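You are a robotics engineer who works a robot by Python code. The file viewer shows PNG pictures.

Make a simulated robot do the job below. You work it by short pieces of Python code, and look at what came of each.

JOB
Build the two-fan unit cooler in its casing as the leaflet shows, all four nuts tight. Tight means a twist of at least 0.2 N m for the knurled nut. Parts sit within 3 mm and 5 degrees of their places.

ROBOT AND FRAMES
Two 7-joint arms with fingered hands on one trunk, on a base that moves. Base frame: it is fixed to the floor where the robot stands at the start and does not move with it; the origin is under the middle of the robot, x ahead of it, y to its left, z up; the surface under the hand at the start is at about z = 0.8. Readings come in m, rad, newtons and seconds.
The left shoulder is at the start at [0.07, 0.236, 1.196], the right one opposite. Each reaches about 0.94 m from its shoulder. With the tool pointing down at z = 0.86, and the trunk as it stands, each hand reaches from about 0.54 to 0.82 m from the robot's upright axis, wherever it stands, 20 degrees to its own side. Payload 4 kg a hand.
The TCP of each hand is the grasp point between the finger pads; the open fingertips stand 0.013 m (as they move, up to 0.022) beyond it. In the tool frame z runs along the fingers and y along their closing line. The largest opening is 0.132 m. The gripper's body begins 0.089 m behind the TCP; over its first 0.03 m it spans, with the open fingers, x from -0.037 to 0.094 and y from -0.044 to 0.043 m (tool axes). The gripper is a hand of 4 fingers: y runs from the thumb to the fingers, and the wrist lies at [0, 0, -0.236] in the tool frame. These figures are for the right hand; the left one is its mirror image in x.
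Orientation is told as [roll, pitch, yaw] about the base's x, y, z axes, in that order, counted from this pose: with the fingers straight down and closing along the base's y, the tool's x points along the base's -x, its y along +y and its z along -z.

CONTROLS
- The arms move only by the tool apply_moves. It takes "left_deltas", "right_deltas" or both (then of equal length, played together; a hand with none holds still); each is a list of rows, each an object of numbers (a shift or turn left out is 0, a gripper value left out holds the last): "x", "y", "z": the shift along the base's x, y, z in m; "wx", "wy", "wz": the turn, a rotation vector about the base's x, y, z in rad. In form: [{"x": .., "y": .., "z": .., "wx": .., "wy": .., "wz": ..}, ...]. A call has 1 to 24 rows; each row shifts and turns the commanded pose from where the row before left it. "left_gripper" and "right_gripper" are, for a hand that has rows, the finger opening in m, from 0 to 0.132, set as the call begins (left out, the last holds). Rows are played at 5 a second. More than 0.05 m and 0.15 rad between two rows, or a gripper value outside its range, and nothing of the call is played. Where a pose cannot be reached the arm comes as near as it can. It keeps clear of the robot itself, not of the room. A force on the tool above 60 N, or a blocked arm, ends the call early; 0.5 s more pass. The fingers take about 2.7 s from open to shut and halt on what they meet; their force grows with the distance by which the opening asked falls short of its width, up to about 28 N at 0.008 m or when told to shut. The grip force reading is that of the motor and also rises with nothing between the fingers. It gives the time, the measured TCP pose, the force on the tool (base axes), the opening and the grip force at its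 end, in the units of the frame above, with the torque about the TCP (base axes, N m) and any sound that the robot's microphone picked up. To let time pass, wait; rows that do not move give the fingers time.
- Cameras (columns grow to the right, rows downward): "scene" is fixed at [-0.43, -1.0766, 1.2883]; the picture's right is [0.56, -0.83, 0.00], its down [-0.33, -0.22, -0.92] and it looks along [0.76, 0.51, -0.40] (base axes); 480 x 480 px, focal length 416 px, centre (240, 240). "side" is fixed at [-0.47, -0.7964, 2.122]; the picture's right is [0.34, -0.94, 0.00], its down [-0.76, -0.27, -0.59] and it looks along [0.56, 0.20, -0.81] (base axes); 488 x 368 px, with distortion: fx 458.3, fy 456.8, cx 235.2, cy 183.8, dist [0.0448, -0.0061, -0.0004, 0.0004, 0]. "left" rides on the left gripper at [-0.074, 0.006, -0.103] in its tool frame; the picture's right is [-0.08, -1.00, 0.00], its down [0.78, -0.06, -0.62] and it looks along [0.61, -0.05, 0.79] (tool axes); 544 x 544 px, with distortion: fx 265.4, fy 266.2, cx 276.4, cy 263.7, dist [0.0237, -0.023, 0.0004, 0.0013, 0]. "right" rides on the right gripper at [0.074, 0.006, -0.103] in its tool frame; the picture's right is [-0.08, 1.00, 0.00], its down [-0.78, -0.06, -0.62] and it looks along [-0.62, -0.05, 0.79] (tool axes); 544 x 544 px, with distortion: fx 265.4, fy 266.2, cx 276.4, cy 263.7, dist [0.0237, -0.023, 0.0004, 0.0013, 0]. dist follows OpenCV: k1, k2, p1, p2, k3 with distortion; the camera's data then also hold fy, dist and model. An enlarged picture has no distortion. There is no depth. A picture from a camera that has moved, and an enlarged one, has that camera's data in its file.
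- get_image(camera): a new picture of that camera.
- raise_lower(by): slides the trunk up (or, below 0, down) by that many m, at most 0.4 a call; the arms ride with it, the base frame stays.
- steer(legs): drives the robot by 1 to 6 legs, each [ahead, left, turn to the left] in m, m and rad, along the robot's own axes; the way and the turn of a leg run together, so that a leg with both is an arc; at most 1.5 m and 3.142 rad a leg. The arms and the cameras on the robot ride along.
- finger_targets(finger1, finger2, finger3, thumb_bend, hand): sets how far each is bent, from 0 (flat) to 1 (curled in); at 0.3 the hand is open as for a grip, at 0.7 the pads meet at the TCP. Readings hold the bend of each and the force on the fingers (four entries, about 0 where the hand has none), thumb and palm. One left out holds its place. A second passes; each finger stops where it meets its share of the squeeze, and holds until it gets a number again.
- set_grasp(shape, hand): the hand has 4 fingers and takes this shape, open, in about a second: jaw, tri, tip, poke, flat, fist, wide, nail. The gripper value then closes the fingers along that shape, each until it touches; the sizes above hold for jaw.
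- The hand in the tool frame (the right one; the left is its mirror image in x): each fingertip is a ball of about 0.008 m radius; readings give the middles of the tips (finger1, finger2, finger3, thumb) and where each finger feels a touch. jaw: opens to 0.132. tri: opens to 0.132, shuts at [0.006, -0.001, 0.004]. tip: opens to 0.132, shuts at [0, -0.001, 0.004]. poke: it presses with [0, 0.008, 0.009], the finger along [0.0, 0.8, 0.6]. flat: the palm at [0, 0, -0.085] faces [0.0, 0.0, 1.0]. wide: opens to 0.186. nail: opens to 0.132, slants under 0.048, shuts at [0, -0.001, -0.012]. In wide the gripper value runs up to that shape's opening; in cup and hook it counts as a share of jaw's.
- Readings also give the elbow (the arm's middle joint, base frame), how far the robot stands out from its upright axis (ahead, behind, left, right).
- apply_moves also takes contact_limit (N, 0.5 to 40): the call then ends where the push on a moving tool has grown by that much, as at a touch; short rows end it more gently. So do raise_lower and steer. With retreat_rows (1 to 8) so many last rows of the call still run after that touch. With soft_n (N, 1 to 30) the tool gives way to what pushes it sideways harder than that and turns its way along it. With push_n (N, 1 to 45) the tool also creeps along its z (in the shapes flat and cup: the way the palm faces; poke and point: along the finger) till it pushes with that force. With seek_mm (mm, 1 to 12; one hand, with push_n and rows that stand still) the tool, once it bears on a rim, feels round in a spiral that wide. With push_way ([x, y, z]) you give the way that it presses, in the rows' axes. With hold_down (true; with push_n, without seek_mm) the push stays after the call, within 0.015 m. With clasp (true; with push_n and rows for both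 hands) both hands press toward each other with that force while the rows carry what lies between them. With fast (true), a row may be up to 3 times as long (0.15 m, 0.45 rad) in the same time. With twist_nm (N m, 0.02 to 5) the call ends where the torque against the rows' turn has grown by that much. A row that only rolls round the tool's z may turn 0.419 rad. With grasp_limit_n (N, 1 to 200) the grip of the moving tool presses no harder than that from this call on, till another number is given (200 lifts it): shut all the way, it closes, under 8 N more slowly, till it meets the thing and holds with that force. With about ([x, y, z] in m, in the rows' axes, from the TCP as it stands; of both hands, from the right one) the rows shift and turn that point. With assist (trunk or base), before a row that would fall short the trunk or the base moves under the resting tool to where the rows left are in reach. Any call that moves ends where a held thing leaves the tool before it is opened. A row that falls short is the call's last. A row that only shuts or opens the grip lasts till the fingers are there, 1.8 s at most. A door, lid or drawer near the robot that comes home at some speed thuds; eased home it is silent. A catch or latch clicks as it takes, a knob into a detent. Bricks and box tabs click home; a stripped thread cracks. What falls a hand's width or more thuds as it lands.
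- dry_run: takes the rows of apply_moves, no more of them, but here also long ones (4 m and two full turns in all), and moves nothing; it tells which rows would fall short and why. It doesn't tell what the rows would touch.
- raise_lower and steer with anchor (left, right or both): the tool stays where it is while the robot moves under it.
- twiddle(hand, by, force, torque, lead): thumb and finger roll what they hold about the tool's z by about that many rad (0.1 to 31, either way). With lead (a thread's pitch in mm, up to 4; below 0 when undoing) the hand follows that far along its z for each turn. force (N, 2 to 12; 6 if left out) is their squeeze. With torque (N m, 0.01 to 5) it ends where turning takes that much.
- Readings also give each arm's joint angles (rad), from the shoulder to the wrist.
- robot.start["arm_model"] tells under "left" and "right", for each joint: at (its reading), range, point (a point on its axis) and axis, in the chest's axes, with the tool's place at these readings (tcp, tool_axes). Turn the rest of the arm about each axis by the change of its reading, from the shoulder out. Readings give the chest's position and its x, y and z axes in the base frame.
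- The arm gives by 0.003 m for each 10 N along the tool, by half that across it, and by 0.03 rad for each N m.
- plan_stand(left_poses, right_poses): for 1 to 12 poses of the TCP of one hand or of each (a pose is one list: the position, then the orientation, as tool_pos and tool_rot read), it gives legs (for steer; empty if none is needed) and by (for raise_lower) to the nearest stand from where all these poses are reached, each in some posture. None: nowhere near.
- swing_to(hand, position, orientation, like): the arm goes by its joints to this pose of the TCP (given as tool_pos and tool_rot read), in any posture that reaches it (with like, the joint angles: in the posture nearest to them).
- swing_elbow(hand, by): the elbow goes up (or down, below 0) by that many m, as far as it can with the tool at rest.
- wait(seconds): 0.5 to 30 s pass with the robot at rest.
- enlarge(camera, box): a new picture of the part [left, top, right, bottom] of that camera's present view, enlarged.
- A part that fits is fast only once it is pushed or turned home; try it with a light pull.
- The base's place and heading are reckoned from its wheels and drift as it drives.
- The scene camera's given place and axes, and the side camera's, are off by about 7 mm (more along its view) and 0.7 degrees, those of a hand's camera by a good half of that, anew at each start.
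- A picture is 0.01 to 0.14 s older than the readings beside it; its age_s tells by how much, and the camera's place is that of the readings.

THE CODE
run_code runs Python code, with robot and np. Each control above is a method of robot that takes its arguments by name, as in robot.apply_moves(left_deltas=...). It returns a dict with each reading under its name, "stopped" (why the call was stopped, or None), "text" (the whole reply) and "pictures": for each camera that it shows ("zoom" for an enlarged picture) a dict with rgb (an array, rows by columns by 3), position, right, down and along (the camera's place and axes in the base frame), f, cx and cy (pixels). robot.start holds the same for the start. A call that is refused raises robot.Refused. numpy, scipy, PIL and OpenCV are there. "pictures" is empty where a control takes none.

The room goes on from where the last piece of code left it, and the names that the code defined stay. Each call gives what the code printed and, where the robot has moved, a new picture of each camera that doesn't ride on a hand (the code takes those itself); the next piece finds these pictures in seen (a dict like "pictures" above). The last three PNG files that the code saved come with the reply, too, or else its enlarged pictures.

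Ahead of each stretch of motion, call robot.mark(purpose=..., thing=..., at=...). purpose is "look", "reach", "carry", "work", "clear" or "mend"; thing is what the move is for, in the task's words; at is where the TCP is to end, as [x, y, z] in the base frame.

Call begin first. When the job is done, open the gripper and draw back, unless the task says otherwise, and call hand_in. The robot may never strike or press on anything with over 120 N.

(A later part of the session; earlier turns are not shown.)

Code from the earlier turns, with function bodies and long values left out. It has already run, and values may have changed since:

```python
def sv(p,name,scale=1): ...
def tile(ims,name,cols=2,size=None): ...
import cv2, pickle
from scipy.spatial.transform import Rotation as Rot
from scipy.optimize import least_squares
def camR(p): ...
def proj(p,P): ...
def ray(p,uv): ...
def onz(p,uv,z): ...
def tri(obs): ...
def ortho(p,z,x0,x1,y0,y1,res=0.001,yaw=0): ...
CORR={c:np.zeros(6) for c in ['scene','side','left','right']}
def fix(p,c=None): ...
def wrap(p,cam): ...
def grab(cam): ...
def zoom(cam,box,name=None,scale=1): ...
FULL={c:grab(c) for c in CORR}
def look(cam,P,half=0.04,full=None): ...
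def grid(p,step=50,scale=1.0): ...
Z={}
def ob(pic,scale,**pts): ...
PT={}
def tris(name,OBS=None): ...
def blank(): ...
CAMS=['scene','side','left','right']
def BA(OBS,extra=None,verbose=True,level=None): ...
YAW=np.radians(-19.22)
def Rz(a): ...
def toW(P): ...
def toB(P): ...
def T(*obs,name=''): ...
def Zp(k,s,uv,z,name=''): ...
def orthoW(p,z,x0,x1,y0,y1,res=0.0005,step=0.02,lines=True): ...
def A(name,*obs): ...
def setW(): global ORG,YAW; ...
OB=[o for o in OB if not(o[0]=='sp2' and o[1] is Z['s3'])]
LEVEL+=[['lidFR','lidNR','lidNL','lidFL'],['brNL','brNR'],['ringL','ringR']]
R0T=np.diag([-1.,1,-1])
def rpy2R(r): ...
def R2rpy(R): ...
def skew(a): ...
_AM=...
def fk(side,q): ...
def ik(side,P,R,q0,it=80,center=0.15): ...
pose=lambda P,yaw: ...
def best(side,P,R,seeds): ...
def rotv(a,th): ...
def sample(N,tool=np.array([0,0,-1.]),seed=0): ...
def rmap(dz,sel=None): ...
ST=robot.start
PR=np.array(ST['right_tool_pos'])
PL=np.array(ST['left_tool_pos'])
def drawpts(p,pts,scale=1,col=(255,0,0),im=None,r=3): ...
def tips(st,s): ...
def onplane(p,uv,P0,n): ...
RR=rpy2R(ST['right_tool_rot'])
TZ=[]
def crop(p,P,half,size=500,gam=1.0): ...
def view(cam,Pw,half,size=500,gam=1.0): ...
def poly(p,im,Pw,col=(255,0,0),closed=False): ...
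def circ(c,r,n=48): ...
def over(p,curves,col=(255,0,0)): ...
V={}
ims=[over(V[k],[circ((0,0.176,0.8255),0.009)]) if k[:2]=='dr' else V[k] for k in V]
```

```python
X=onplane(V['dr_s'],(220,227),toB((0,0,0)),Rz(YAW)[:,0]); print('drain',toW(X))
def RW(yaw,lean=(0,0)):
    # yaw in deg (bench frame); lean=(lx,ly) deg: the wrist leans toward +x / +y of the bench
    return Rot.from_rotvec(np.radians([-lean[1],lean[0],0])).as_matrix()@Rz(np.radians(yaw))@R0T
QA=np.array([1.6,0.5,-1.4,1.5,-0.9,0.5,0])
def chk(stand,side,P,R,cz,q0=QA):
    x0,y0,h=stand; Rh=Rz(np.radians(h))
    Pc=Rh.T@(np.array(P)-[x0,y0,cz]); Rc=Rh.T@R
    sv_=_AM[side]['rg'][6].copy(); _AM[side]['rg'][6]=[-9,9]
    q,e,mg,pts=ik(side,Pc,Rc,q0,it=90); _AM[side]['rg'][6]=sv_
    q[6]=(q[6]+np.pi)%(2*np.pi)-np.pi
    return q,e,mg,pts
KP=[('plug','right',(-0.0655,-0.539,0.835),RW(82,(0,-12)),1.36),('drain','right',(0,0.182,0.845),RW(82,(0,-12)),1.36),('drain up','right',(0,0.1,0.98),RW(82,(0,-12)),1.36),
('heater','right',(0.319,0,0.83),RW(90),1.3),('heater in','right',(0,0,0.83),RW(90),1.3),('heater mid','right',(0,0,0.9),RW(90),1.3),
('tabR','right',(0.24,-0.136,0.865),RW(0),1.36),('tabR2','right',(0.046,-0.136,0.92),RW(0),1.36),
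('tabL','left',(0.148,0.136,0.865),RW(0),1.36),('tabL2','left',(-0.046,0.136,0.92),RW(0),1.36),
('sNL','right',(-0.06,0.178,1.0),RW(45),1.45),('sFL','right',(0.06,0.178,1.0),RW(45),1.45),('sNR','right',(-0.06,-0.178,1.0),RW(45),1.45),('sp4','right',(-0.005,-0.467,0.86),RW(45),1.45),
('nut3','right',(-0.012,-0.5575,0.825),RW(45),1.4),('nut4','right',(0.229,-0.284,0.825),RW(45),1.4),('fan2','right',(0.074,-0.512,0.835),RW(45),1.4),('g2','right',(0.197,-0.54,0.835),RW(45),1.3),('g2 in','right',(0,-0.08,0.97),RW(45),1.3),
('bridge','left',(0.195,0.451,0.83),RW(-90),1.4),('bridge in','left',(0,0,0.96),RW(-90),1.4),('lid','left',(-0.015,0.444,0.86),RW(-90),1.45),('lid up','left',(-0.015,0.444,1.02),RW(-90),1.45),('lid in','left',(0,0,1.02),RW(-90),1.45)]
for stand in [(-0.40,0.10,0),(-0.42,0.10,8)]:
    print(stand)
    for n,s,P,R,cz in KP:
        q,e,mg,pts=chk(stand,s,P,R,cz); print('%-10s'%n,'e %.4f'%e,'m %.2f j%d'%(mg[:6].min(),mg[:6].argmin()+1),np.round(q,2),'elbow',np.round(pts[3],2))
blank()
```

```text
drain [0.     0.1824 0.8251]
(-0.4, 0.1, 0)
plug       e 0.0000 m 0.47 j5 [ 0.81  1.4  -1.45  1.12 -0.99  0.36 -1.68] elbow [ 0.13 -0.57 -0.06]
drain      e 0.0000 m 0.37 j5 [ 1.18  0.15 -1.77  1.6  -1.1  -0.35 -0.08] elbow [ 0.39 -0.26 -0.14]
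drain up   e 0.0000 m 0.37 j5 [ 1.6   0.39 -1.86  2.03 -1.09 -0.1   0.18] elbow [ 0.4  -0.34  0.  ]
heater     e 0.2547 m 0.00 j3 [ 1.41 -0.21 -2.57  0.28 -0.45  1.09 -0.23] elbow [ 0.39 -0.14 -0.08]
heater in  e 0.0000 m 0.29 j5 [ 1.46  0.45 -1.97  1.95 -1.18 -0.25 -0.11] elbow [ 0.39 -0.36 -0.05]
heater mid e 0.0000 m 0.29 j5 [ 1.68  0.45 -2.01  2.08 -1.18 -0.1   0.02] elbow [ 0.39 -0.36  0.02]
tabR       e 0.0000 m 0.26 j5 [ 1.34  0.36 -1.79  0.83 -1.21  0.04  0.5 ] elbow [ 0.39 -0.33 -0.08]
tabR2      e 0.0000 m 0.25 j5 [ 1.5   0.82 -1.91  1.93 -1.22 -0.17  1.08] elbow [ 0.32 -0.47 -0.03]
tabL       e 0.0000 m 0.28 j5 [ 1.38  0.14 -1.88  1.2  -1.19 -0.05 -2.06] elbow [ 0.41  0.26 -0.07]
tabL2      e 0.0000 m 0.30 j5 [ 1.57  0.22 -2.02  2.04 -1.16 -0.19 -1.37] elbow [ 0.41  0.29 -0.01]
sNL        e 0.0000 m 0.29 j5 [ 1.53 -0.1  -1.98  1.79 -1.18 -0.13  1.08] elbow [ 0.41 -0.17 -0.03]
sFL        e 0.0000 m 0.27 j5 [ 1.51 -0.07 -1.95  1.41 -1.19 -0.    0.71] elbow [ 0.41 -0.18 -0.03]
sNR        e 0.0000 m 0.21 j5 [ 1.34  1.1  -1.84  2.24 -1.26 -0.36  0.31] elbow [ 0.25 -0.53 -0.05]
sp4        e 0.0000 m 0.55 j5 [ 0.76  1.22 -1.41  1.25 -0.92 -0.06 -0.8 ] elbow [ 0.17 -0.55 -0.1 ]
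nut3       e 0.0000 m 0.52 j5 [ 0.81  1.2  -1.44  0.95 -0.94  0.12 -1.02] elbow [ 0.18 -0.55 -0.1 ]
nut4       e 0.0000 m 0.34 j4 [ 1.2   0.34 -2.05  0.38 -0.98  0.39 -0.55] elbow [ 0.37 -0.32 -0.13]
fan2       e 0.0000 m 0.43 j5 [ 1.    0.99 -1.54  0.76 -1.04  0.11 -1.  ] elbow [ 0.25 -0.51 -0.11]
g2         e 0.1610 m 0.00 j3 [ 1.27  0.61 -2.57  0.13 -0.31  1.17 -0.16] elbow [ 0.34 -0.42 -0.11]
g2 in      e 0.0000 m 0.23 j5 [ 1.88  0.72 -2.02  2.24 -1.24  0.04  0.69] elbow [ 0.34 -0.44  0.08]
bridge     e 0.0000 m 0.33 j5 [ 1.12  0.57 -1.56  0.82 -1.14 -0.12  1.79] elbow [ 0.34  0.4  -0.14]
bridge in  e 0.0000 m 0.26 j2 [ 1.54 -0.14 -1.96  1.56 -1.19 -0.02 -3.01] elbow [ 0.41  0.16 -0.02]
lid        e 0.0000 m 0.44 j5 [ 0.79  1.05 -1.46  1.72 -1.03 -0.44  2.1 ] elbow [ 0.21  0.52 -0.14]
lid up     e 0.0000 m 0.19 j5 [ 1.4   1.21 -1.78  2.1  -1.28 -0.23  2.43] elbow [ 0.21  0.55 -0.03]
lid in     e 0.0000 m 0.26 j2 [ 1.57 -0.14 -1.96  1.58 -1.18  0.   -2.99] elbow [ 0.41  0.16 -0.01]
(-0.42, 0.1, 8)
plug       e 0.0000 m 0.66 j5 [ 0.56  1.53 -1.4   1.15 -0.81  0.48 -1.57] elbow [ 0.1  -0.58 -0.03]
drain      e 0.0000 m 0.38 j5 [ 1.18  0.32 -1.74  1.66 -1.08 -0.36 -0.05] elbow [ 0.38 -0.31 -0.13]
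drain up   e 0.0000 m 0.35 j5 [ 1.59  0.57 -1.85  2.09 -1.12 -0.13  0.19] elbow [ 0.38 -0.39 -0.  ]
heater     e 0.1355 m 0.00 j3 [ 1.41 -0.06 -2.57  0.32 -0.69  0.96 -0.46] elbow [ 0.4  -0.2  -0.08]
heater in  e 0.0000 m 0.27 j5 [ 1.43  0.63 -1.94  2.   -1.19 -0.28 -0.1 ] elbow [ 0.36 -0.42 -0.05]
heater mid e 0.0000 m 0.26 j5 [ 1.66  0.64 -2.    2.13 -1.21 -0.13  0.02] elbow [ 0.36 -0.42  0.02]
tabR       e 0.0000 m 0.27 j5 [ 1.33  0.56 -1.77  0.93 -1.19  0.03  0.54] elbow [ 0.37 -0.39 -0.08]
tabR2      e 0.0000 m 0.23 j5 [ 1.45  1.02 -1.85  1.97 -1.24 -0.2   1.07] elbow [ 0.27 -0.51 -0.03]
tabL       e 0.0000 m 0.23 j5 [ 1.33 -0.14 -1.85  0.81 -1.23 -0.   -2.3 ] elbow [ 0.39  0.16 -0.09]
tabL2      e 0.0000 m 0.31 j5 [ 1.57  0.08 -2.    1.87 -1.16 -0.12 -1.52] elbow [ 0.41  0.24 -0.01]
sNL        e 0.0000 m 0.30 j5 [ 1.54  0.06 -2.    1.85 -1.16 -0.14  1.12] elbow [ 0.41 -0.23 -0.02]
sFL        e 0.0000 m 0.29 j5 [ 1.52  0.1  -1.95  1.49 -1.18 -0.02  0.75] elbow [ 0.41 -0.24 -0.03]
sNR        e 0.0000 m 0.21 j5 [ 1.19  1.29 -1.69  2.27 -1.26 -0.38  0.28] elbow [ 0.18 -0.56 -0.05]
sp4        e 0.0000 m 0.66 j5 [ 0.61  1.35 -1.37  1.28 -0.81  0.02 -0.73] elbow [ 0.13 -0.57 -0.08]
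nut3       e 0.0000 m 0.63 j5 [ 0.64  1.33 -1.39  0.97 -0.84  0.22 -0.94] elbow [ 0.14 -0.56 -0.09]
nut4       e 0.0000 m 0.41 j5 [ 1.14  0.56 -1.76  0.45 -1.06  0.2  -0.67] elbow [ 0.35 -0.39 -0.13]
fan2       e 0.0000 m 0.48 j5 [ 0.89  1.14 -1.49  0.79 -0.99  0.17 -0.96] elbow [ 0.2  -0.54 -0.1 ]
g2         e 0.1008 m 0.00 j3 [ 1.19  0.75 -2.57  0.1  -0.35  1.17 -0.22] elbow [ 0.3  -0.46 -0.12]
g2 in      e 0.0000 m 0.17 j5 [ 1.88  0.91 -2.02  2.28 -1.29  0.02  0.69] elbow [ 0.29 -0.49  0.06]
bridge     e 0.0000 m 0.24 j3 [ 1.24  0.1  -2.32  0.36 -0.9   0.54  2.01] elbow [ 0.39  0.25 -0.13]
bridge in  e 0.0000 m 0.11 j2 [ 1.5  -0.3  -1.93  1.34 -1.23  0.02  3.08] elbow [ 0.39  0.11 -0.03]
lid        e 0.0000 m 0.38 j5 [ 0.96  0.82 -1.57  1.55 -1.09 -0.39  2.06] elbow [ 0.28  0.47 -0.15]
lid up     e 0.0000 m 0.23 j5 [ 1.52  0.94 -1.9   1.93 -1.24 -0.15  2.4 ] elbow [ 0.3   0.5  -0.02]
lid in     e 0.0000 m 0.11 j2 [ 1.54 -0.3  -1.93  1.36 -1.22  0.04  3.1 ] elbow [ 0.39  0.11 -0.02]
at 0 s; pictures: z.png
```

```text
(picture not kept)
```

```python
S={'st':dict(robot.start)}
def upd(r):
    S['st'].update({k:v for k,v in r.items() if k not in('pictures','text')}); S['last']=r; return r
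def pos(s): return toW(S['st'][s+'_tool_pos'])
def rot(s): return Rz(YAW).T@rpy2R(S['st'][s+'_tool_rot'])
def rep(s,r=None,extra=False):
    st=S['st']; R=rot(s); z=R[:,2]; y=R[:,1]
    print('%s t=%.1f pos'%(s,st['time']),pos(s),'yaw %.1f lean (%.1f,%.1f)'%(np.degrees(np.arctan2(-y[0],y[1])),np.degrees(np.arcsin(-z[0])),np.degrees(np.arcsin(-z[1]))),
      'F',np.round(np.array(st[s+'_ft_force'])@Rz(YAW),1),'T',np.round(np.array(st[s+'_torque'])@Rz(YAW),2),'open',st[s+'_opening'],'grip',st[s+'_gripper_force'],'| stopped:',st.get('stopped'))
    if extra: print('   q',st[s+'_joint angles'],'chest',st['chest position'],'\n   bend',st[s+'_bend'],'ff',st[s+'_finger forces'],'tips',st[s+'_fingertips'])
    known=set(robot.start.keys())
    o={k:v for k,v in S['last'].items() if k not in known}
    if o: print('   more:',o)
def path(s,wps,v=0.045,w=0.13,start=None,ease=True,blend=0.04,nmin=1):
    # wps: list of (P,R or None) in the bench frame; gives poses along a rounded path
    P0,R0=start if start else (pos(s),rot(s)); Ps=[np.array(P0,float)]; Rs=[R0]
    for P,R in wps: Ps.append(np.array(P,float)); Rs.append(Rs[-1] if R is None else R)
    dense=[];dR=[]
    for i in range(len(Ps)-1):
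        rv=Rot.from_matrix(Rs[i+1]@Rs[i].T).as_rotvec(); L=max(np.linalg.norm(Ps[i+1]-Ps[i]),np.linalg.norm(rv)*v/w); n=max(int(L/0.001),2)
        for t in np.arange(n)/n: dense.append(Ps[i]+t*(Ps[i+1]-Ps[i])); dR.append((i,t))
    dense.append(Ps[-1]); dR.append((len(Ps)-2,1.0)); dense=np.array(dense); N=len(dense); b=int(blend/0.001)
    sm=np.array([dense[k-min(b,k,N-1-k):k+min(b,k,N-1-k)+1].mean(0) for k in range(N)])
    L=(N-1)*0.001; n=max(int(np.ceil(L/v))+(1 if ease and L>v else 0),nmin)
    if ease and n>2:
        wt=np.ones(n); wt[0]=wt[-1]=0.5; u=np.cumsum(wt)/wt.sum()
    else: u=np.arange(1,n+1)/n
    out=[]
    for x in u:
        f=x*(N-1); k=min(int(f),N-2); a=f-k; P=sm[k]*(1-a)+sm[k+1]*a
        i,t=dR[k]; i2,t2=dR[k+1]; t=t+a*((t2 if i2==i else 1.0)-t)
        rv=Rot.from_matrix(Rs[i+1]@Rs[i].T).as_rotvec(); out.append((P,Rot.from_rotvec(rv*t).as_matrix()@Rs[i]))
    return [(Ps[0],Rs[0])]+out
def rows_of(poses):
    rows=[]
    for (Pa,Ra),(Pb,Rb) in zip(poses[:-1],poses[1:]):
        d=Rz(YAW)@(Pb-Pa); w=Rz(YAW)@Rot.from_matrix(Rb@Ra.T).as_rotvec()
        rows.append({k:round(float(x),6) for k,x in zip(['x','y','z','wx','wy','wz'],np.r_[d,w])})
    return rows
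def drow(d,w=(0,0,0)):
    return {k:round(float(x),6) for k,x in zip(['x','y','z','wx','wy','wz'],np.r_[Rz(YAW)@np.array(d,float),Rz(YAW)@np.array(w,float)])}
def dry(s,rows):
    r=robot.dry_run(**{s+'_deltas':rows}); t=r['text'].split('\n')[0]; return t
def go(s,wps,grip=None,check=True,show=True,**kw):
    pk={k:kw.pop(k) for k in ['v','w','ease','blend','nmin'] if k in kw}
    rows=rows_of(path(s,wps,**pk)); assert len(rows)<=24,len(rows)
    if check:
        t=dry(s,rows)
        if 'row ' in t: print('NOT MOVED:',t); return None
    a={s+'_deltas':rows}; a.update(kw)
    if grip is not None: a[s+'_gripper']=grip
    r=upd(robot.apply_moves(**a))
    if show: rep(s)
    return r
def mark(purpose,thing,Pw): robot.mark(purpose=purpose,thing=thing,at=[round(float(x),4) for x in toB(Pw)])
stand0=(toW([0,0,0])[0],toW([0,0,0])[1],-np.degrees(YAW))
for cz in [1.34,1.38]:
  for n,P,R in [('above plug',(-0.0655,-0.539,0.91),RW(5,(-12,0))),('plug',(-0.0655,-0.539,0.838),RW(5,(-12,0))),('via',(0.1,-0.3,0.99),RW(35,(-8,-8))),('via2',(0.05,0,0.98),RW(70,(0,-12))),('above drain',(0,0.165,0.93),RW(82,(0,-12))),('drain',(0,0.182,0.845),RW(82,(0,-12))),('heater',(0.319,0,0.83),RW(90)),('heater up',(0.319,0,0.9),RW(90)),('heater over',(0,0,0.9),RW(90)),('heater in',(0,0,0.83),RW(90))]:
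    q,e,mg,pts=chk(stand0,'right',P,R,cz); print(cz,'%-12s'%n,'e %.4f'%e,'m %.2f j%d'%(mg[:6].min(),mg[:6].argmin()+1),np.round(q,2),'elbow',np.round(pts[3],2))
print(dry('right',[{'z':0.01}]))
blank()
```

```text
1.34 above plug   e 0.0000 m 0.50 j3 [ 1.2   2.02 -2.06  1.21 -0.6   0.48 -0.34] elbow [-0.06 -0.56  0.03]
1.34 plug         e 0.0000 m 0.14 j3 [ 1.74  2.   -2.43  1.01 -0.73  0.39 -0.55] elbow [-0.05 -0.56 -0.04]
1.34 via          e 0.0000 m 0.57 j5 [ 0.69  1.93 -1.19  1.71 -0.9   0.31 -0.33] elbow [ 0.02 -0.57  0.08]
1.34 via2         e 0.0000 m 0.21 j5 [ 1.21  1.52 -1.4   2.26 -1.25 -0.03 -0.17] elbow [ 0.12 -0.58 -0.01]
1.34 above drain  e 0.0000 m 0.21 j4 [ 1.38  0.99 -1.75  2.3  -1.16 -0.31  0.13] elbow [ 0.28 -0.51 -0.05]
1.34 drain        e 0.0000 m 0.39 j5 [ 1.05  0.91 -1.63  2.1  -1.07 -0.47 -0.07] elbow [ 0.27 -0.49 -0.12]
1.34 heater       e 0.0000 m 0.29 j5 [ 1.27  0.63 -1.73  0.68 -1.17  0.1  -1.14] elbow [ 0.35 -0.41 -0.09]
1.34 heater up    e 0.0000 m 0.23 j5 [ 1.45  0.73 -1.84  0.91 -1.24  0.14 -1.01] elbow [ 0.34 -0.44 -0.04]
1.34 heater over  e 0.0000 m 0.19 j5 [ 1.2   1.33 -1.67  2.3  -1.27 -0.36 -0.32] elbow [ 0.17 -0.56 -0.04]
1.34 heater in    e 0.0000 m 0.34 j5 [ 0.9   1.26 -1.55  2.14 -1.12 -0.48 -0.47] elbow [ 0.17 -0.55 -0.08]
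1.38 above plug   e 0.0000 m 0.30 j3 [ 1.33  1.96 -2.26  1.14 -0.51  0.48 -0.32] elbow [-0.04 -0.56  0.01]
1.38 plug         e 0.0000 m 0.30 j5 [ 2.45  2.16 -2.23  0.6  -1.17 -0.15 -1.24] elbow [-0.03 -0.54 -0.15]
1.38 via          e 0.0000 m 0.62 j5 [ 0.75  1.86 -1.32  1.67 -0.85  0.26 -0.35] elbow [ 0.02 -0.57  0.06]
1.38 via2         e 0.0000 m 0.31 j4 [ 1.08  1.49 -1.4   2.2  -1.15 -0.1  -0.23] elbow [ 0.12 -0.58 -0.02]
1.38 above drain  e 0.0000 m 0.29 j4 [ 1.21  0.98 -1.69  2.22 -1.12 -0.39  0.02] elbow [ 0.27 -0.5  -0.08]
1.38 drain        e 0.0000 m 0.45 j5 [ 0.9   0.88 -1.55  2.   -1.02 -0.52 -0.21] elbow [ 0.26 -0.48 -0.15]
1.38 heater       e 0.0000 m 0.36 j5 [ 1.2   0.51 -1.78  0.46 -1.1   0.19 -1.2 ] elbow [ 0.36 -0.38 -0.12]
1.38 heater up    e 0.0000 m 0.26 j5 [ 1.35  0.68 -1.77  0.8  -1.2   0.11 -1.08] elbow [ 0.35 -0.43 -0.07]
1.38 heater over  e 0.0000 m 0.28 j5 [ 1.02  1.29 -1.6   2.21 -1.19 -0.44 -0.4 ] elbow [ 0.17 -0.56 -0.06]
1.38 heater in    e 0.0000 m 0.43 j5 [ 0.76  1.21 -1.49  2.03 -1.04 -0.53 -0.57] elbow [ 0.17 -0.55 -0.11]
every row is in reach
at 0 s; pictures: scene, side, z.png
```

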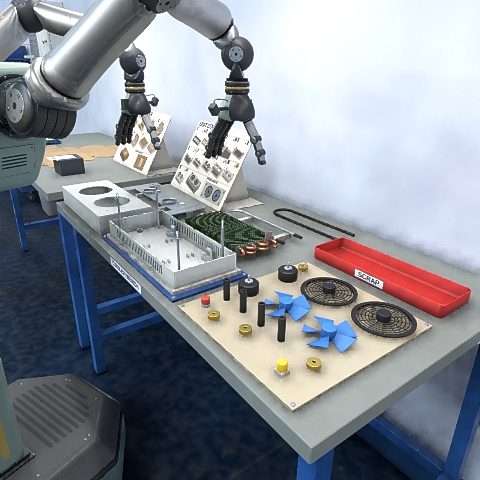

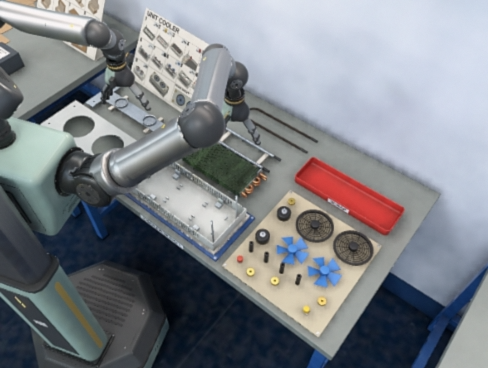

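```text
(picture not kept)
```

```python
def dry(s,rows):
    r=robot.dry_run(**{s+'_deltas':rows}); return r['text'].split('\n')[0]
def go(s,wps,grip=None,check=True,show=True,**kw):
    pk={k:kw.pop(k) for k in ['v','w','ease','blend','nmin'] if k in kw}
    rows=rows_of(path(s,wps,**pk)); assert len(rows)<=24,len(rows)
    if check:
        t=dry(s,rows)
        if 'every row' not in t: raise RuntimeError('NOT MOVED: '+t)
    a={s+'_deltas':rows}; a.update(kw)
    if grip is not None: a[s+'_gripper']=grip
    r=upd(robot.apply_moves(**a))
    if show: rep(s)
    return r
def refresh(cams=('left','right')):
    for c in cams: FULL[c]=grab(c)
mark('reach','yellow drain plug',(-0.0655,-0.539,0.84))
upd(robot.raise_lower(by=0.16)); rep('right',extra=True); rep('left',extra=True)
refresh()
sv(FULL['left'],'a.png',1.3); sv(FULL['right'],'b.png',1.3)
```

```text
right t=2.5 pos [ 0.1674 -0.0864  1.229 ] yaw 19.1 lean (0.2,-0.1) F [-0.8 -0.2  0.7] T [-0.06 -0.    0.02] open 0.1318 grip 0.1 | stopped: None
   q [-0.201, 2.271, 0.199, 1.848, -1.293, 0.635, 0.515] chest [0.0049, -0.0029, 1.3555] 
   bend [0.3, 0.3, 0.3, 0.3] ff [0.1, 0.1, 0.0, 0.1, 0.0, 0.0] tips [[0.0228, 0.074, 0.0045], [-0.0001, 0.074, 0.0043], [-0.0221, 0.074, 0.0049], [-0.0003, -0.0747, 0.0046]]
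left t=2.5 pos [0.0729 0.3015 1.214 ] yaw 19.2 lean (0.2,-0.1) F [ 0.9  0.7 -0.5] T [-0.01 -0.   -0.01] open 0.1318 grip 0.2 | stopped: None
   q [2.283, -0.037, -1.948, 1.564, -1.168, 0.714, -1.531] chest [0.0049, -0.0029, 1.3555] 
   bend [0.3, 0.3, 0.3, 0.3] ff [0.0, 0.1, 0.0, 0.0, 0.0, 0.1] tips [[-0.0227, 0.0743, 0.0049], [-0.0001, 0.0745, 0.0051], [0.0224, 0.0737, 0.0053], [0.0006, -0.0761, 0.0043]]
at 3 s; pictures: scene, side, a.png, b.png
```

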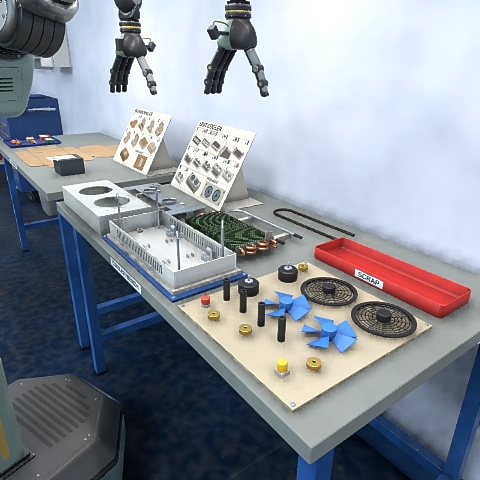

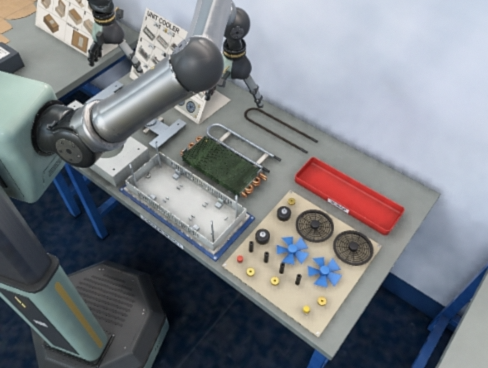

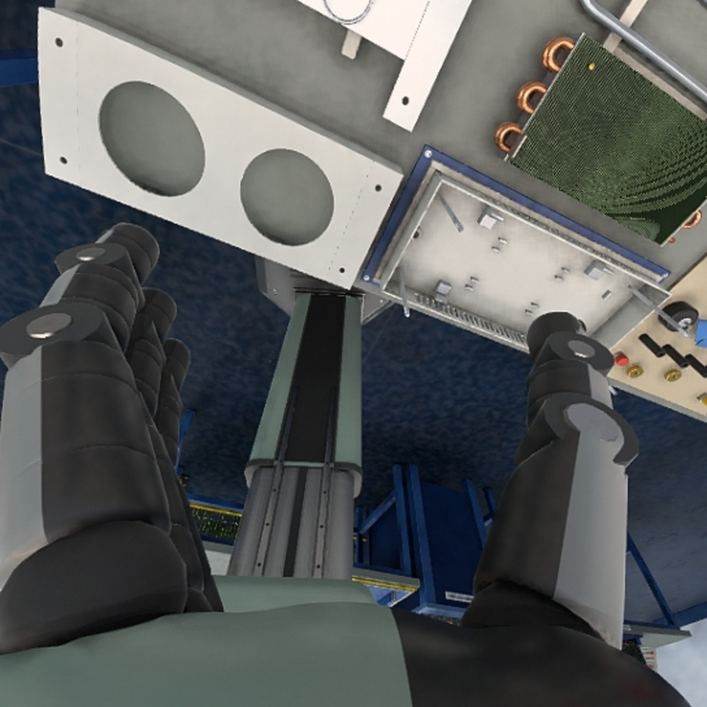

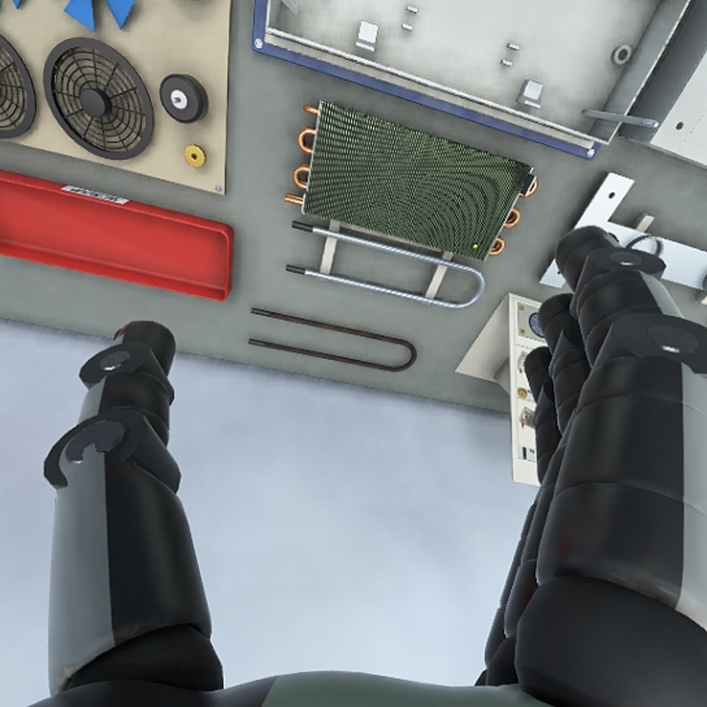

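```python
from scipy.ndimage import gaussian_filter, gaussian_filter1d, map_coordinates
def patch(p,c,half,n=200,axes=None):
    q=fix(p); g=(np.arange(n)+0.5)/n*2*half-half; X,Y=np.meshgrid(g,g,indexing='ij')
    ax=np.eye(3) if axes is None else axes
    P=np.array(c)+X.reshape(-1,1)*ax[:,0]+Y.reshape(-1,1)*ax[:,1]
    uv=(proj(q,toB(P))-0.5).astype(np.float32)
    return cv2.remap(np.asarray(p['rgb']).astype(np.float32),uv[:,0].reshape(n,n),uv[:,1].reshape(n,n),cv2.INTER_CUBIC,borderMode=cv2.BORDER_REPLICATE)
def fitcirc(p,c,r,search=0.003,dr=0.0005,arc=None,sign=0):
    # best horizontal circle of about radius r near c (bench frame); returns centre, radius, score
    half=r+dr+search+0.002; n=240; res=2*half/n; im=patch(p,c,half,n)
    im=np.log(np.clip(im,0,None)+25); sg=max(0.00012/res,0.8)
    gx=gaussian_filter(im,(sg,sg,0),order=(1,0,0)); gy=gaussian_filter(im,(sg,sg,0),order=(0,1,0))
    a=np.linspace(0,2*np.pi,72,endpoint=False) if arc is None else np.radians(np.linspace(arc[0],arc[1],60))
    ca,sa=np.cos(a),np.sin(a)
    def score(X):
        X=np.atleast_2d(X); i=(X[:,0:1]+X[:,2:3]*ca+half)/res-0.5; j=(X[:,1:2]+X[:,2:3]*sa+half)/res-0.5
        v=np.stack([map_coordinates(gx[...,k],[i,j],order=1)*ca+map_coordinates(gy[...,k],[i,j],order=1)*sa for k in range(3)],-1)
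        if sign: m=np.clip(sign*v.mean(-1),0,None)
        else: m=np.sqrt((v**2).mean(-1))
        return np.sqrt(m).mean(1)
    st=max(search/10,0.00015); g=np.arange(-search,search+1e-9,st); rs=r+np.linspace(-dr,dr,5 if dr>0 else 1)
    X=np.array(np.meshgrid(g,g,rs)).reshape(3,-1).T; b=X[score(X).argmax()]
    for s_ in [st/2,st/4,st/8,st/16]:
        d=np.array(np.meshgrid([-2,-1,0,1,2],[-2,-1,0,1,2],[-1,0,1] if dr>0 else [0])).reshape(3,-1).T*s_; X=b+d; sc=score(X); b=X[sc.argmax()]
    return np.array(c)+[b[0],b[1],0],b[2],sc.max()
OB2=[]
RAD={'lid':0.004,'br':0.004,'j':0.0047,'b':0.0042,'nut':0.003,'sp':0.0033,'drain':0.005}
def rad(n):
    for k in ['lid','br','nut','sp','drain','j','b']:
        if n.startswith(k): return RAD[k]
def meas(cam,names,size=170,search=0.003,add=True,pics=None):
    ims=[]; got=[]
    for n in names:
        c=toW(PT[n]); r=rad(n)
        p=view(cam,c,0.011,400) if pics is None else crop(pics[n],PT[n],0.011,400)
        cc,rr,sc=fitcirc(p,c,r,search,dr=0.0006)
        uv=proj(fix(p),toB(cc))[0]; got.append((n,p,uv))
        im=cv2.resize(over(p,[circ(cc,rr)]),(size,size),interpolation=cv2.INTER_AREA); cv2.putText(im,'%s %s %.1f'%(cam[:2],n,rr*1000),(2,12),0,0.45,(255,0,255),1); ims.append(im)
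        print(cam,n,np.round((cc-c)[:2]*1000,1),end='; ')
    print()
    return got,ims
PT['drain']=toB((0,0.1824,0.8251)); PT['brFR']=toB((0.2545,0.272,0.8249)); PT['brFL']=toB((0.2555,0.6295,0.8249))
G={};ims=[]
for cam,nn in [('left',['lidFL','lidNL','lidFR','lidNR','brNR','jFL','jNL','nut1','nut2']),('right',['jFR','jFL','bFL','nut4','drain','lidFR','brNR']),
               ('scene',['lidFL','lidNL','lidFR','lidNR','jNL','jNR','jFR','bFL','bNL','bNR','nut1','nut2','nut3','nut4','drain','sp1','sp2','sp3','sp4','brFR']),
               ('side',['lidFR','lidNR','brNR','brFR','jNL','jNR','jFR','jFL','bFL','bNL','bNR','nut1','nut2','nut3','nut4','drain','sp1','sp2','sp3','sp4'])]:
    G[cam],i=meas(cam,nn); ims+=i
tile(ims,'a.png',9)
a=zoom('scene',[188,122,232,166]); b=zoom('side',[150,20,200,58]); tile([a,b],'b.png',2,800)
```

```text
left lidFL [-0.4 -3.6]; left lidNL [-0.4 -3.6]; left lidFR [-0.2 -1.5]; left lidNR [-0.3 -0.9]; left brNR [ 0.  -1.4]; left jFL [-0.4 -1.7]; left jNL [-0.9 -1. ]; left nut1 [-3.  -3.6]; left nut2 [-2.9 -3.6]; 
right jFR [0.7 0.5]; right jFL [1.5 1.1]; right bFL [1.2 0.2]; right nut4 [0.9 0.3]; right drain [1.  0.8]; right lidFR [1.3 0.7]; right brNR [1.7 1.3]; 
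scene lidFL [-0.7 -2.4]; scene lidNL [-0.8 -2.6]; scene lidFR [-0.2 -0.4]; scene lidNR [ 0.3 -0.3]; scene jNL [-0.1 -0.2]; scene jNR [-0.5 -1.4]; scene jFR [-0.4 -0.8]; scene bFL [-0.1 -0.2]; scene bNL [-0.1 -0.9]; scene bNR [-0.4 -0.3]; scene nut1 [-0.5 -1. ]; scene nut2 [-0.6 -0.9]; scene nut3 [-0.6 -0.6]; scene nut4 [-0.9 -0.7]; scene drain [-0.1 -0.2]; scene sp1 [-0.2 -0.4]; scene sp2 [-0.2 -0.3]; scene sp3 [-0.2 -0.3]; scene sp4 [-0.  -0.2]; scene brFR [-0.4 -0.2]; 
side lidFR [0.4 1.1]; side lidNR [0.6 1.6]; side brNR [0.7 1.7]; side brFR [-0.   0.6]; side jNL [0.  1.6]; side jNR [-0.4 -0.6]; side jFR [ 0.1 -0.1]; side jFL [3.3 2. ]; side bFL [0.3 0.3]; side bNL [-0.1 -0.3]; side bNR [-0.4 -0.3]; side nut1 [-0.3  0. ]; side nut2 [-0.1 -0.1]; side nut3 [-0.  -0.1]; side nut4 [-0.   0.1]; side drain [0. 1.]; side sp1 [-0.  -0.3]; side sp2 [-0.  -0.3]; side sp3 [ 0.  -0.3]; side sp4 [ 0.2 -0.3];
at 3 s; pictures: a.png, b.png
```

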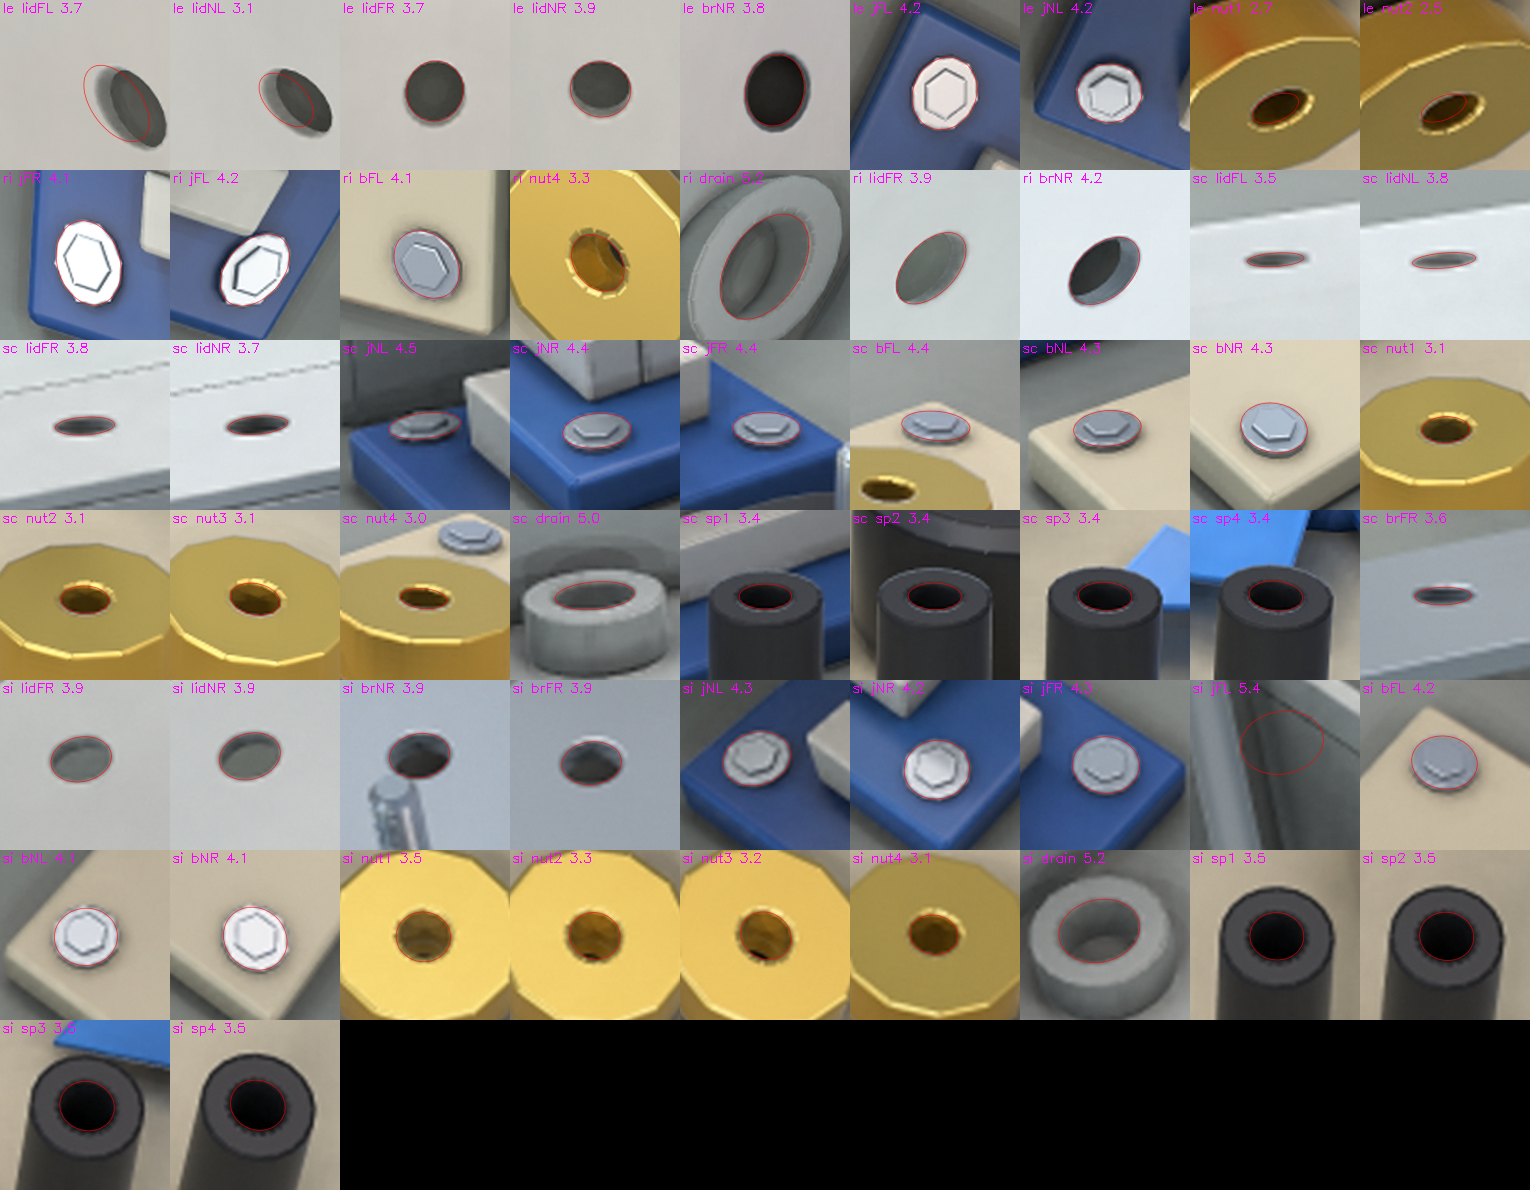

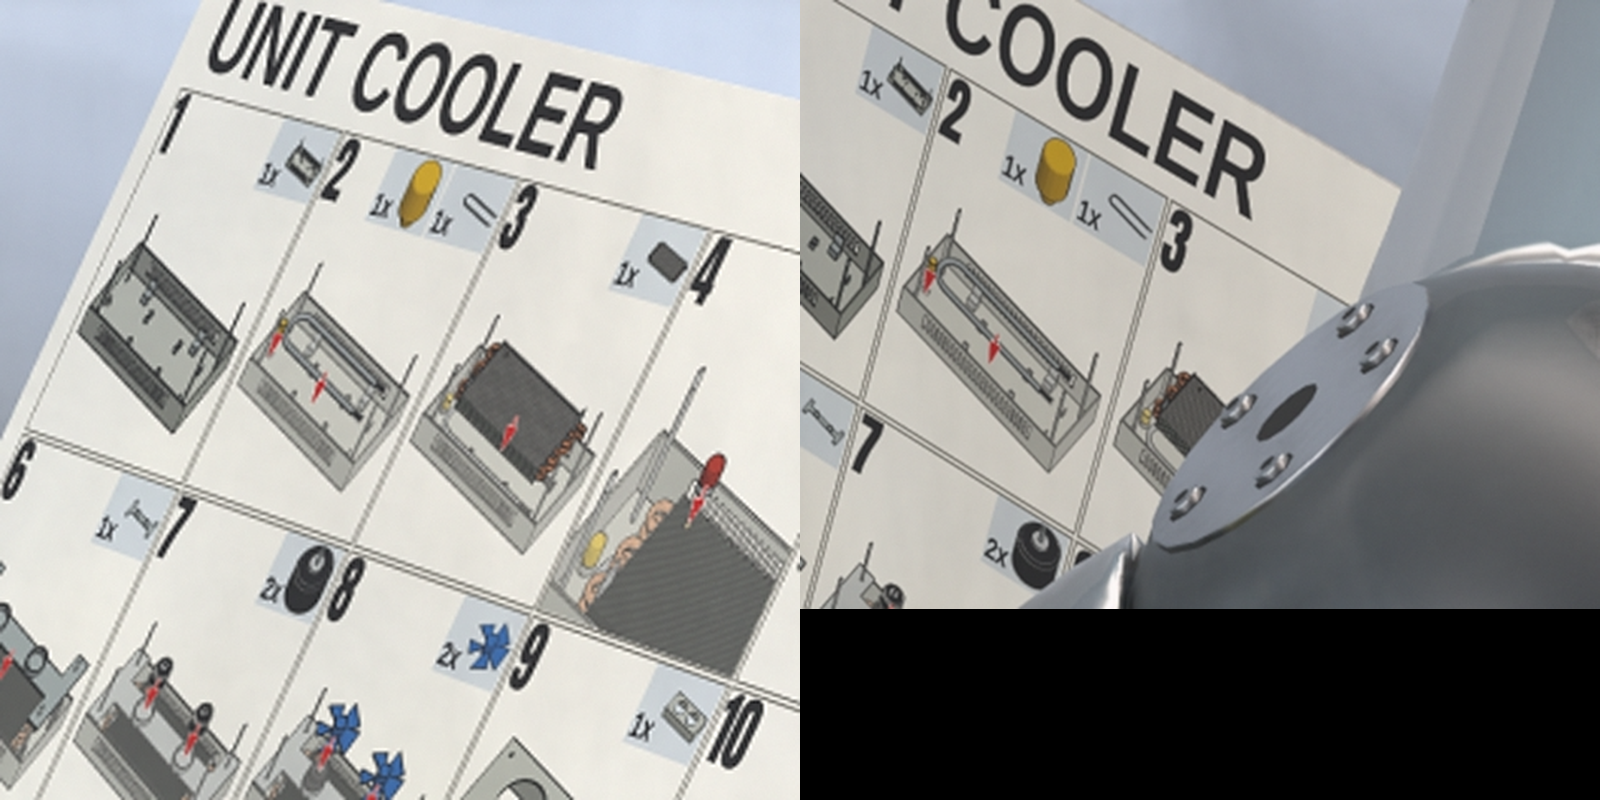

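```python
from scipy.sparse import lil_matrix
POSE={}
def pkey(p): return (p['cam'],)+tuple(np.round(p['p0'],4))
def fix(p,c=None):
    if c is None: c=CORR[p['cam']]+POSE.get(pkey(p),0)
    q=dict(p); R0=p['R0']; R=Rot.from_rotvec(c[:3]).as_matrix()@R0
    q['position']=p['p0']+R0.T@c[3:]; q['right'],q['down'],q['along']=R
    return q
def rawxy(p,uv):
    q=fix(p,np.zeros(6)); v=p['R0']@ray(q,uv)[0]; return v[:2]/v[2]
NOBS=[]   # light-weight observations
def addob(n,p,uv,sig): NOBS.append(dict(n=n,key=pkey(p),cam=p['cam'],R0=p['R0'],p0=p['p0'],xy=rawxy(p,uv),sig=sig))
auto=set()
bad={('left','lidFL'),('left','lidNL'),('left','nut1'),('left','nut2'),('side','jFL'),('scene','brFR'),('side','brFR')}
for cam in G:
    for n,p,uv in G[cam]:
        if (cam,n) in bad: continue
        addob(n,p,uv,0.00015 if n[:3]!='nut' else 0.0003); auto.add((pkey(p),n))
for n,p,uv in OB:
    if (pkey(p),n) not in auto: addob(n,p,uv,0.0005 if p['cam'] in('scene','side') else 0.0004)
def BA2(verbose=True,hold=None):
    cnt={}
    for o in NOBS: cnt.setdefault(o['n'],set()).add(o['key'])
    names=sorted(n for n in cnt if len(cnt[n])>1); idx={n:i for i,n in enumerate(names)}
    use=[o for o in NOBS if o['n'] in idx]
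    keys=sorted({o['key'] for o in use if o['cam'] in('left','right')}); kidx={k:i for i,k in enumerate(keys)}
    ci=np.array([CAMS.index(o['cam']) for o in use]); ki=np.array([kidx.get(o['key'],len(keys)) for o in use]); ni=np.array([idx[o['n']] for o in use])
    R0=np.array([o['R0'] for o in use]); p0=np.array([o['p0'] for o in use]); xy=np.array([o['xy'] for o in use]); sg=np.array([o['sig'] for o in use])
    pri=np.concatenate([[0.007]*3+[0.005]*3]*2+[[0.004]*3+[0.0025]*3]*2); nk=len(keys)
    grp=[[idx[n] for n in g if n in idx] for g in LEVEL]; grp=[g for g in grp if len(g)>1]
    def f(x,det=False):
        C=x[:24].reshape(4,6); K=np.r_[x[24:24+6*nk].reshape(-1,6),np.zeros((1,6))]; X=x[24+6*nk:].reshape(-1,3)
        c=C[ci]+K[ki]; q=Rot.from_rotvec(c[:,:3]).apply(np.einsum('nij,nj->ni',R0,X[ni]-p0)-c[:,3:])
        e=(q[:,:2]-xy*q[:,2:])/sg[:,None]
        if det: return e
        e=e/(1+(e/2.5)**2)**0.25
        return np.concatenate([e.ravel(),x[:24]/pri,(K[:-1]/([SIGR]*3+[SIGP]*3)).ravel()]+[(X[g,2]-X[g,2].mean())/0.0001 for g in grp])
    x0=np.r_[np.concatenate([CORR[c] for c in CAMS]),np.concatenate([POSE.get(k,np.zeros(6)) for k in keys]),np.array([PT[n] for n in names]).ravel()]
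    s=least_squares(f,x0,x_scale=0.001,method='lm')
    for i,c in enumerate(CAMS): CORR[c]=s.x[6*i:6*i+6].copy()
    for k,i in kidx.items(): POSE[k]=s.x[24+6*i:30+6*i].copy()
    X=s.x[24+6*nk:].reshape(-1,3)
    for n,i in idx.items(): PT[n]=X[i].copy()
    e=f(s.x,True)
    if verbose:
        sd=np.sqrt(np.diag(np.linalg.pinv(s.jac.T@s.jac)))
        for i,c in enumerate(CAMS): print(c,'deg',np.round(np.degrees(CORR[c][:3]),2),'mm',np.round(CORR[c][3:]*1000,1),'sd',np.round(np.degrees(sd[6*i:6*i+3]),2),np.round(sd[6*i+3:6*i+6]*1000,1))
        for k in keys[-8:] if verbose==1 else keys: print('  ',k[0],np.array(k[1:]),np.round(POSE[k]*1000,1))
        print('rms %.2f'%np.sqrt((e**2).mean()),'worst',[(use[k]['n'],use[k]['cam'],np.round(e[k],1).tolist()) for k in np.argsort(-np.abs(e).max(1))[:5]])
SIGR,SIGP=0.001,0.0005
BA2(); setW()
for n in ['sFL','sFR','sNL','sNR','drain','plug','lidFL','lidFR','brNR','jFL','bNR','sp1','sp4']: print(n,toW(PT[n]))
blank()
```

```text
scene deg [-0.49  0.48  0.85] mm [ 1.4 -1.2  3.5] sd [0.03 0.11 0.05] [2.5 1.9 2.6]
side deg [-0.47  0.01 -0.32] mm [ 2.6 -1.1 -8.5] sd [0.07 0.09 0.1 ] [2.7 2.4 3.1]
left deg [-0.14  0.28 -0.12] mm [ 1.8  2.6 -0.1] sd [0.09 0.09 0.11] [1.9 1.8 1.7]
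right deg [-0.38  0.01 -0.12] mm [ 2.7 -1.1  3.7] sd [0.1  0.09 0.11] [1.7 1.7 1.7]
   left [ 0.554  -0.0653  1.1573] [ 0.2  0.1 -1.   0.4  0.3 -0.2]
   left [ 0.5545 -0.066   1.3167] [-0.4  0.2  0.8 -0.3 -0.2  0.2]
   right [ 0.3682 -0.4628  1.1726] [ 0.3  0.3 -0.7  0.2  0.1  0.2]
   right [ 0.3691 -0.4632  1.3317] [-0.7 -0.3  0.6 -0.1 -0.2 -0. ]
rms 0.59 worst [('c2', 'side', [0.4, -2.3]), ('c8', 'scene', [-0.1, 2.1]), ('c1', 'side', [-0.3, -2.0]), ('c6', 'scene', [0.4, 1.9]), ('ringL', 'scene', [1.9, -0.3])]
ORG [ 0.3124 -0.3331  0.    ] -19.209710104530533
sFL [0.0599 0.1779 0.9483]
sFR [ 0.0599 -0.1781  0.9483]
sNL [-0.0599  0.1781  0.9483]
sNR [-0.0599 -0.1779  0.9483]
drain [-0.0003  0.1824  0.8239]
plug [-0.0649 -0.54    0.837 ]
lidFL [0.0446 0.622  0.8667]
lidFR [0.0446 0.2656 0.8667]
brNR [0.1345 0.2715 0.8238]
jFL [0.0965 0.2163 0.8132]
bNR [-0.0971 -0.6022  0.813 ]
sp1 [-0.005  -0.2901  0.8618]
sp4 [-0.005  -0.4701  0.8618]
at 3 s; pictures: z.png
```

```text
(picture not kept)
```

```python
def RT(yaw,tilt=0):
    # tilt>0: the wrist leans toward the tool's +x
    return Rz(np.radians(yaw))@R0T@Rot.from_rotvec([0,-np.radians(tilt),0]).as_matrix()
def swing(s,P,R,like):
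    r=upd(robot.swing_to(hand=s,position=[float(x) for x in toB(P)],orientation=[float(x) for x in R2rpy(Rz(YAW)@R)],like=[float(x) for x in like])); rep(s,extra=True); return r
PLUG=toW(PT['plug']); Rp=RT(8,12)
Pa=np.array([PLUG[0],PLUG[1]+0.02,1.02])
q,e,mg,pts=chk(stand0,'right',Pa,Rp,1.355,q0=np.array([0.9,2.0,-1.6,1.3,-0.7,0.5,-0.3])); print(q,e,mg)
mark('reach','yellow drain plug',PLUG-[0,0,0.001])
swing('right',Pa,Rp,q)
print(dry('right',rows_of(path('right',[(PLUG+[0,0,0.06],Rp),(PLUG,Rp)]))))
print(dry('right',rows_of(path('right',[(PLUG,Rp),(PLUG+[0,0,0.1],Rp),((0.1,-0.3,0.99),RT(35,12)),((0.05,0,0.98),RT(70,12)),((0,0.165,0.93),RT(82,12)),((0,0.182,0.845),RT(82,12))],v=0.07,w=0.2))))
refresh(); sv(FULL['right'],'a.png',1.3)
```

```text
[ 0.8403  2.1743 -1.7287  1.4038 -0.6102  0.5772 -0.2962] 1.2515669964481202e-16 [1.9922 0.3913 0.837  1.1094 0.8558 1.43   8.7038]
right t=6.9 pos [-0.0648 -0.5197  1.019 ] yaw 8.0 lean (-12.0,-1.8) F [0.6 0.5 0.8] T [0.01 0.   0.  ] open 0.1318 grip 0.0 | stopped: None
   q [0.836, 2.199, -1.733, 1.429, -0.593, 0.578, -0.29] chest [0.0008, -0.0049, 1.3551] 
   bend [0.3, 0.3, 0.3, 0.3] ff [0.1, 0.0, 0.0, 0.0, 0.0, 0.0] tips [[0.0228, 0.074, 0.0045], [-0.0001, 0.074, 0.0043], [-0.0221, 0.074, 0.0049], [-0.0003, -0.0747, 0.0046]]
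every row is in reach
every row is in reach
at 7 s; pictures: scene, side, a.png
```

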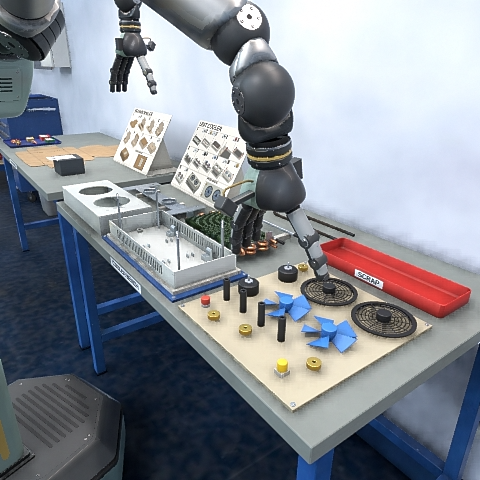

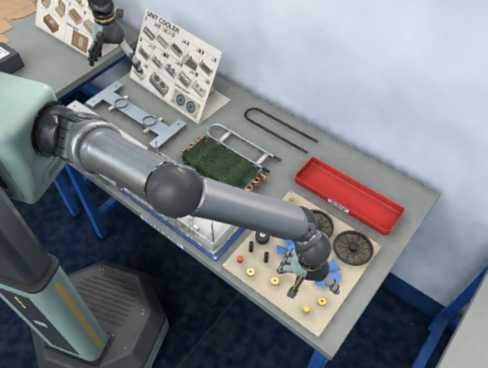

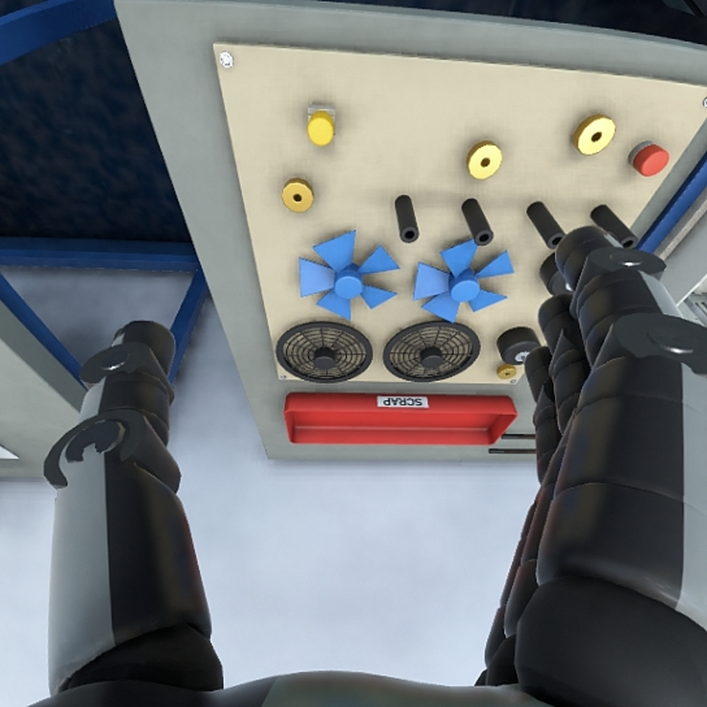

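```python
RAD.update({'j':0.0042,'b':0.0042,'nut':0.0032,'sp':0.0034,'br':0.004,'lid':0.0039})
G={}; ims=[]
for cam,nn in [('right',['bNR','nut1','nut2','nut3','sp3','sp4','nut4','bFL']),('side',['brNL','brFL','brFR'])]:
    G[cam],i=meas(cam,nn,search=0.004); ims+=i
tile(ims,'a.png',8)
V['p1']=view('right',PLUG-[0,0,0.01],0.022); V['f1']=view('right',toW(PT['fan1']),0.022);V['f2']=view('right',toW(PT['fan2']),0.022)
tile([over(V['p1'],[circ(PLUG,0.009),circ(PLUG-[0,0,0.018],0.009)]),over(V['pl_s'],[circ(PLUG,0.009),circ(PLUG-[0,0,0.018],0.009)])],'b.png',2)
```

```text
right bNR [-2.3 -0.7]; right nut1 [-1.5 -1.5]; right nut2 [-2.  -1.3]; right nut3 [-2.3 -1. ]; right sp3 [-2.2 -1.5]; right sp4 [-2.3 -1.3]; right nut4 [-2.1 -2.2]; right bFL [-1.9 -2.3]; 
side brNL [-0.4 -0.7]; side brFL [-1.6 -3.8]; side brFR [-0.6 -1.8];
at 7 s; pictures: a.png, b.png
```

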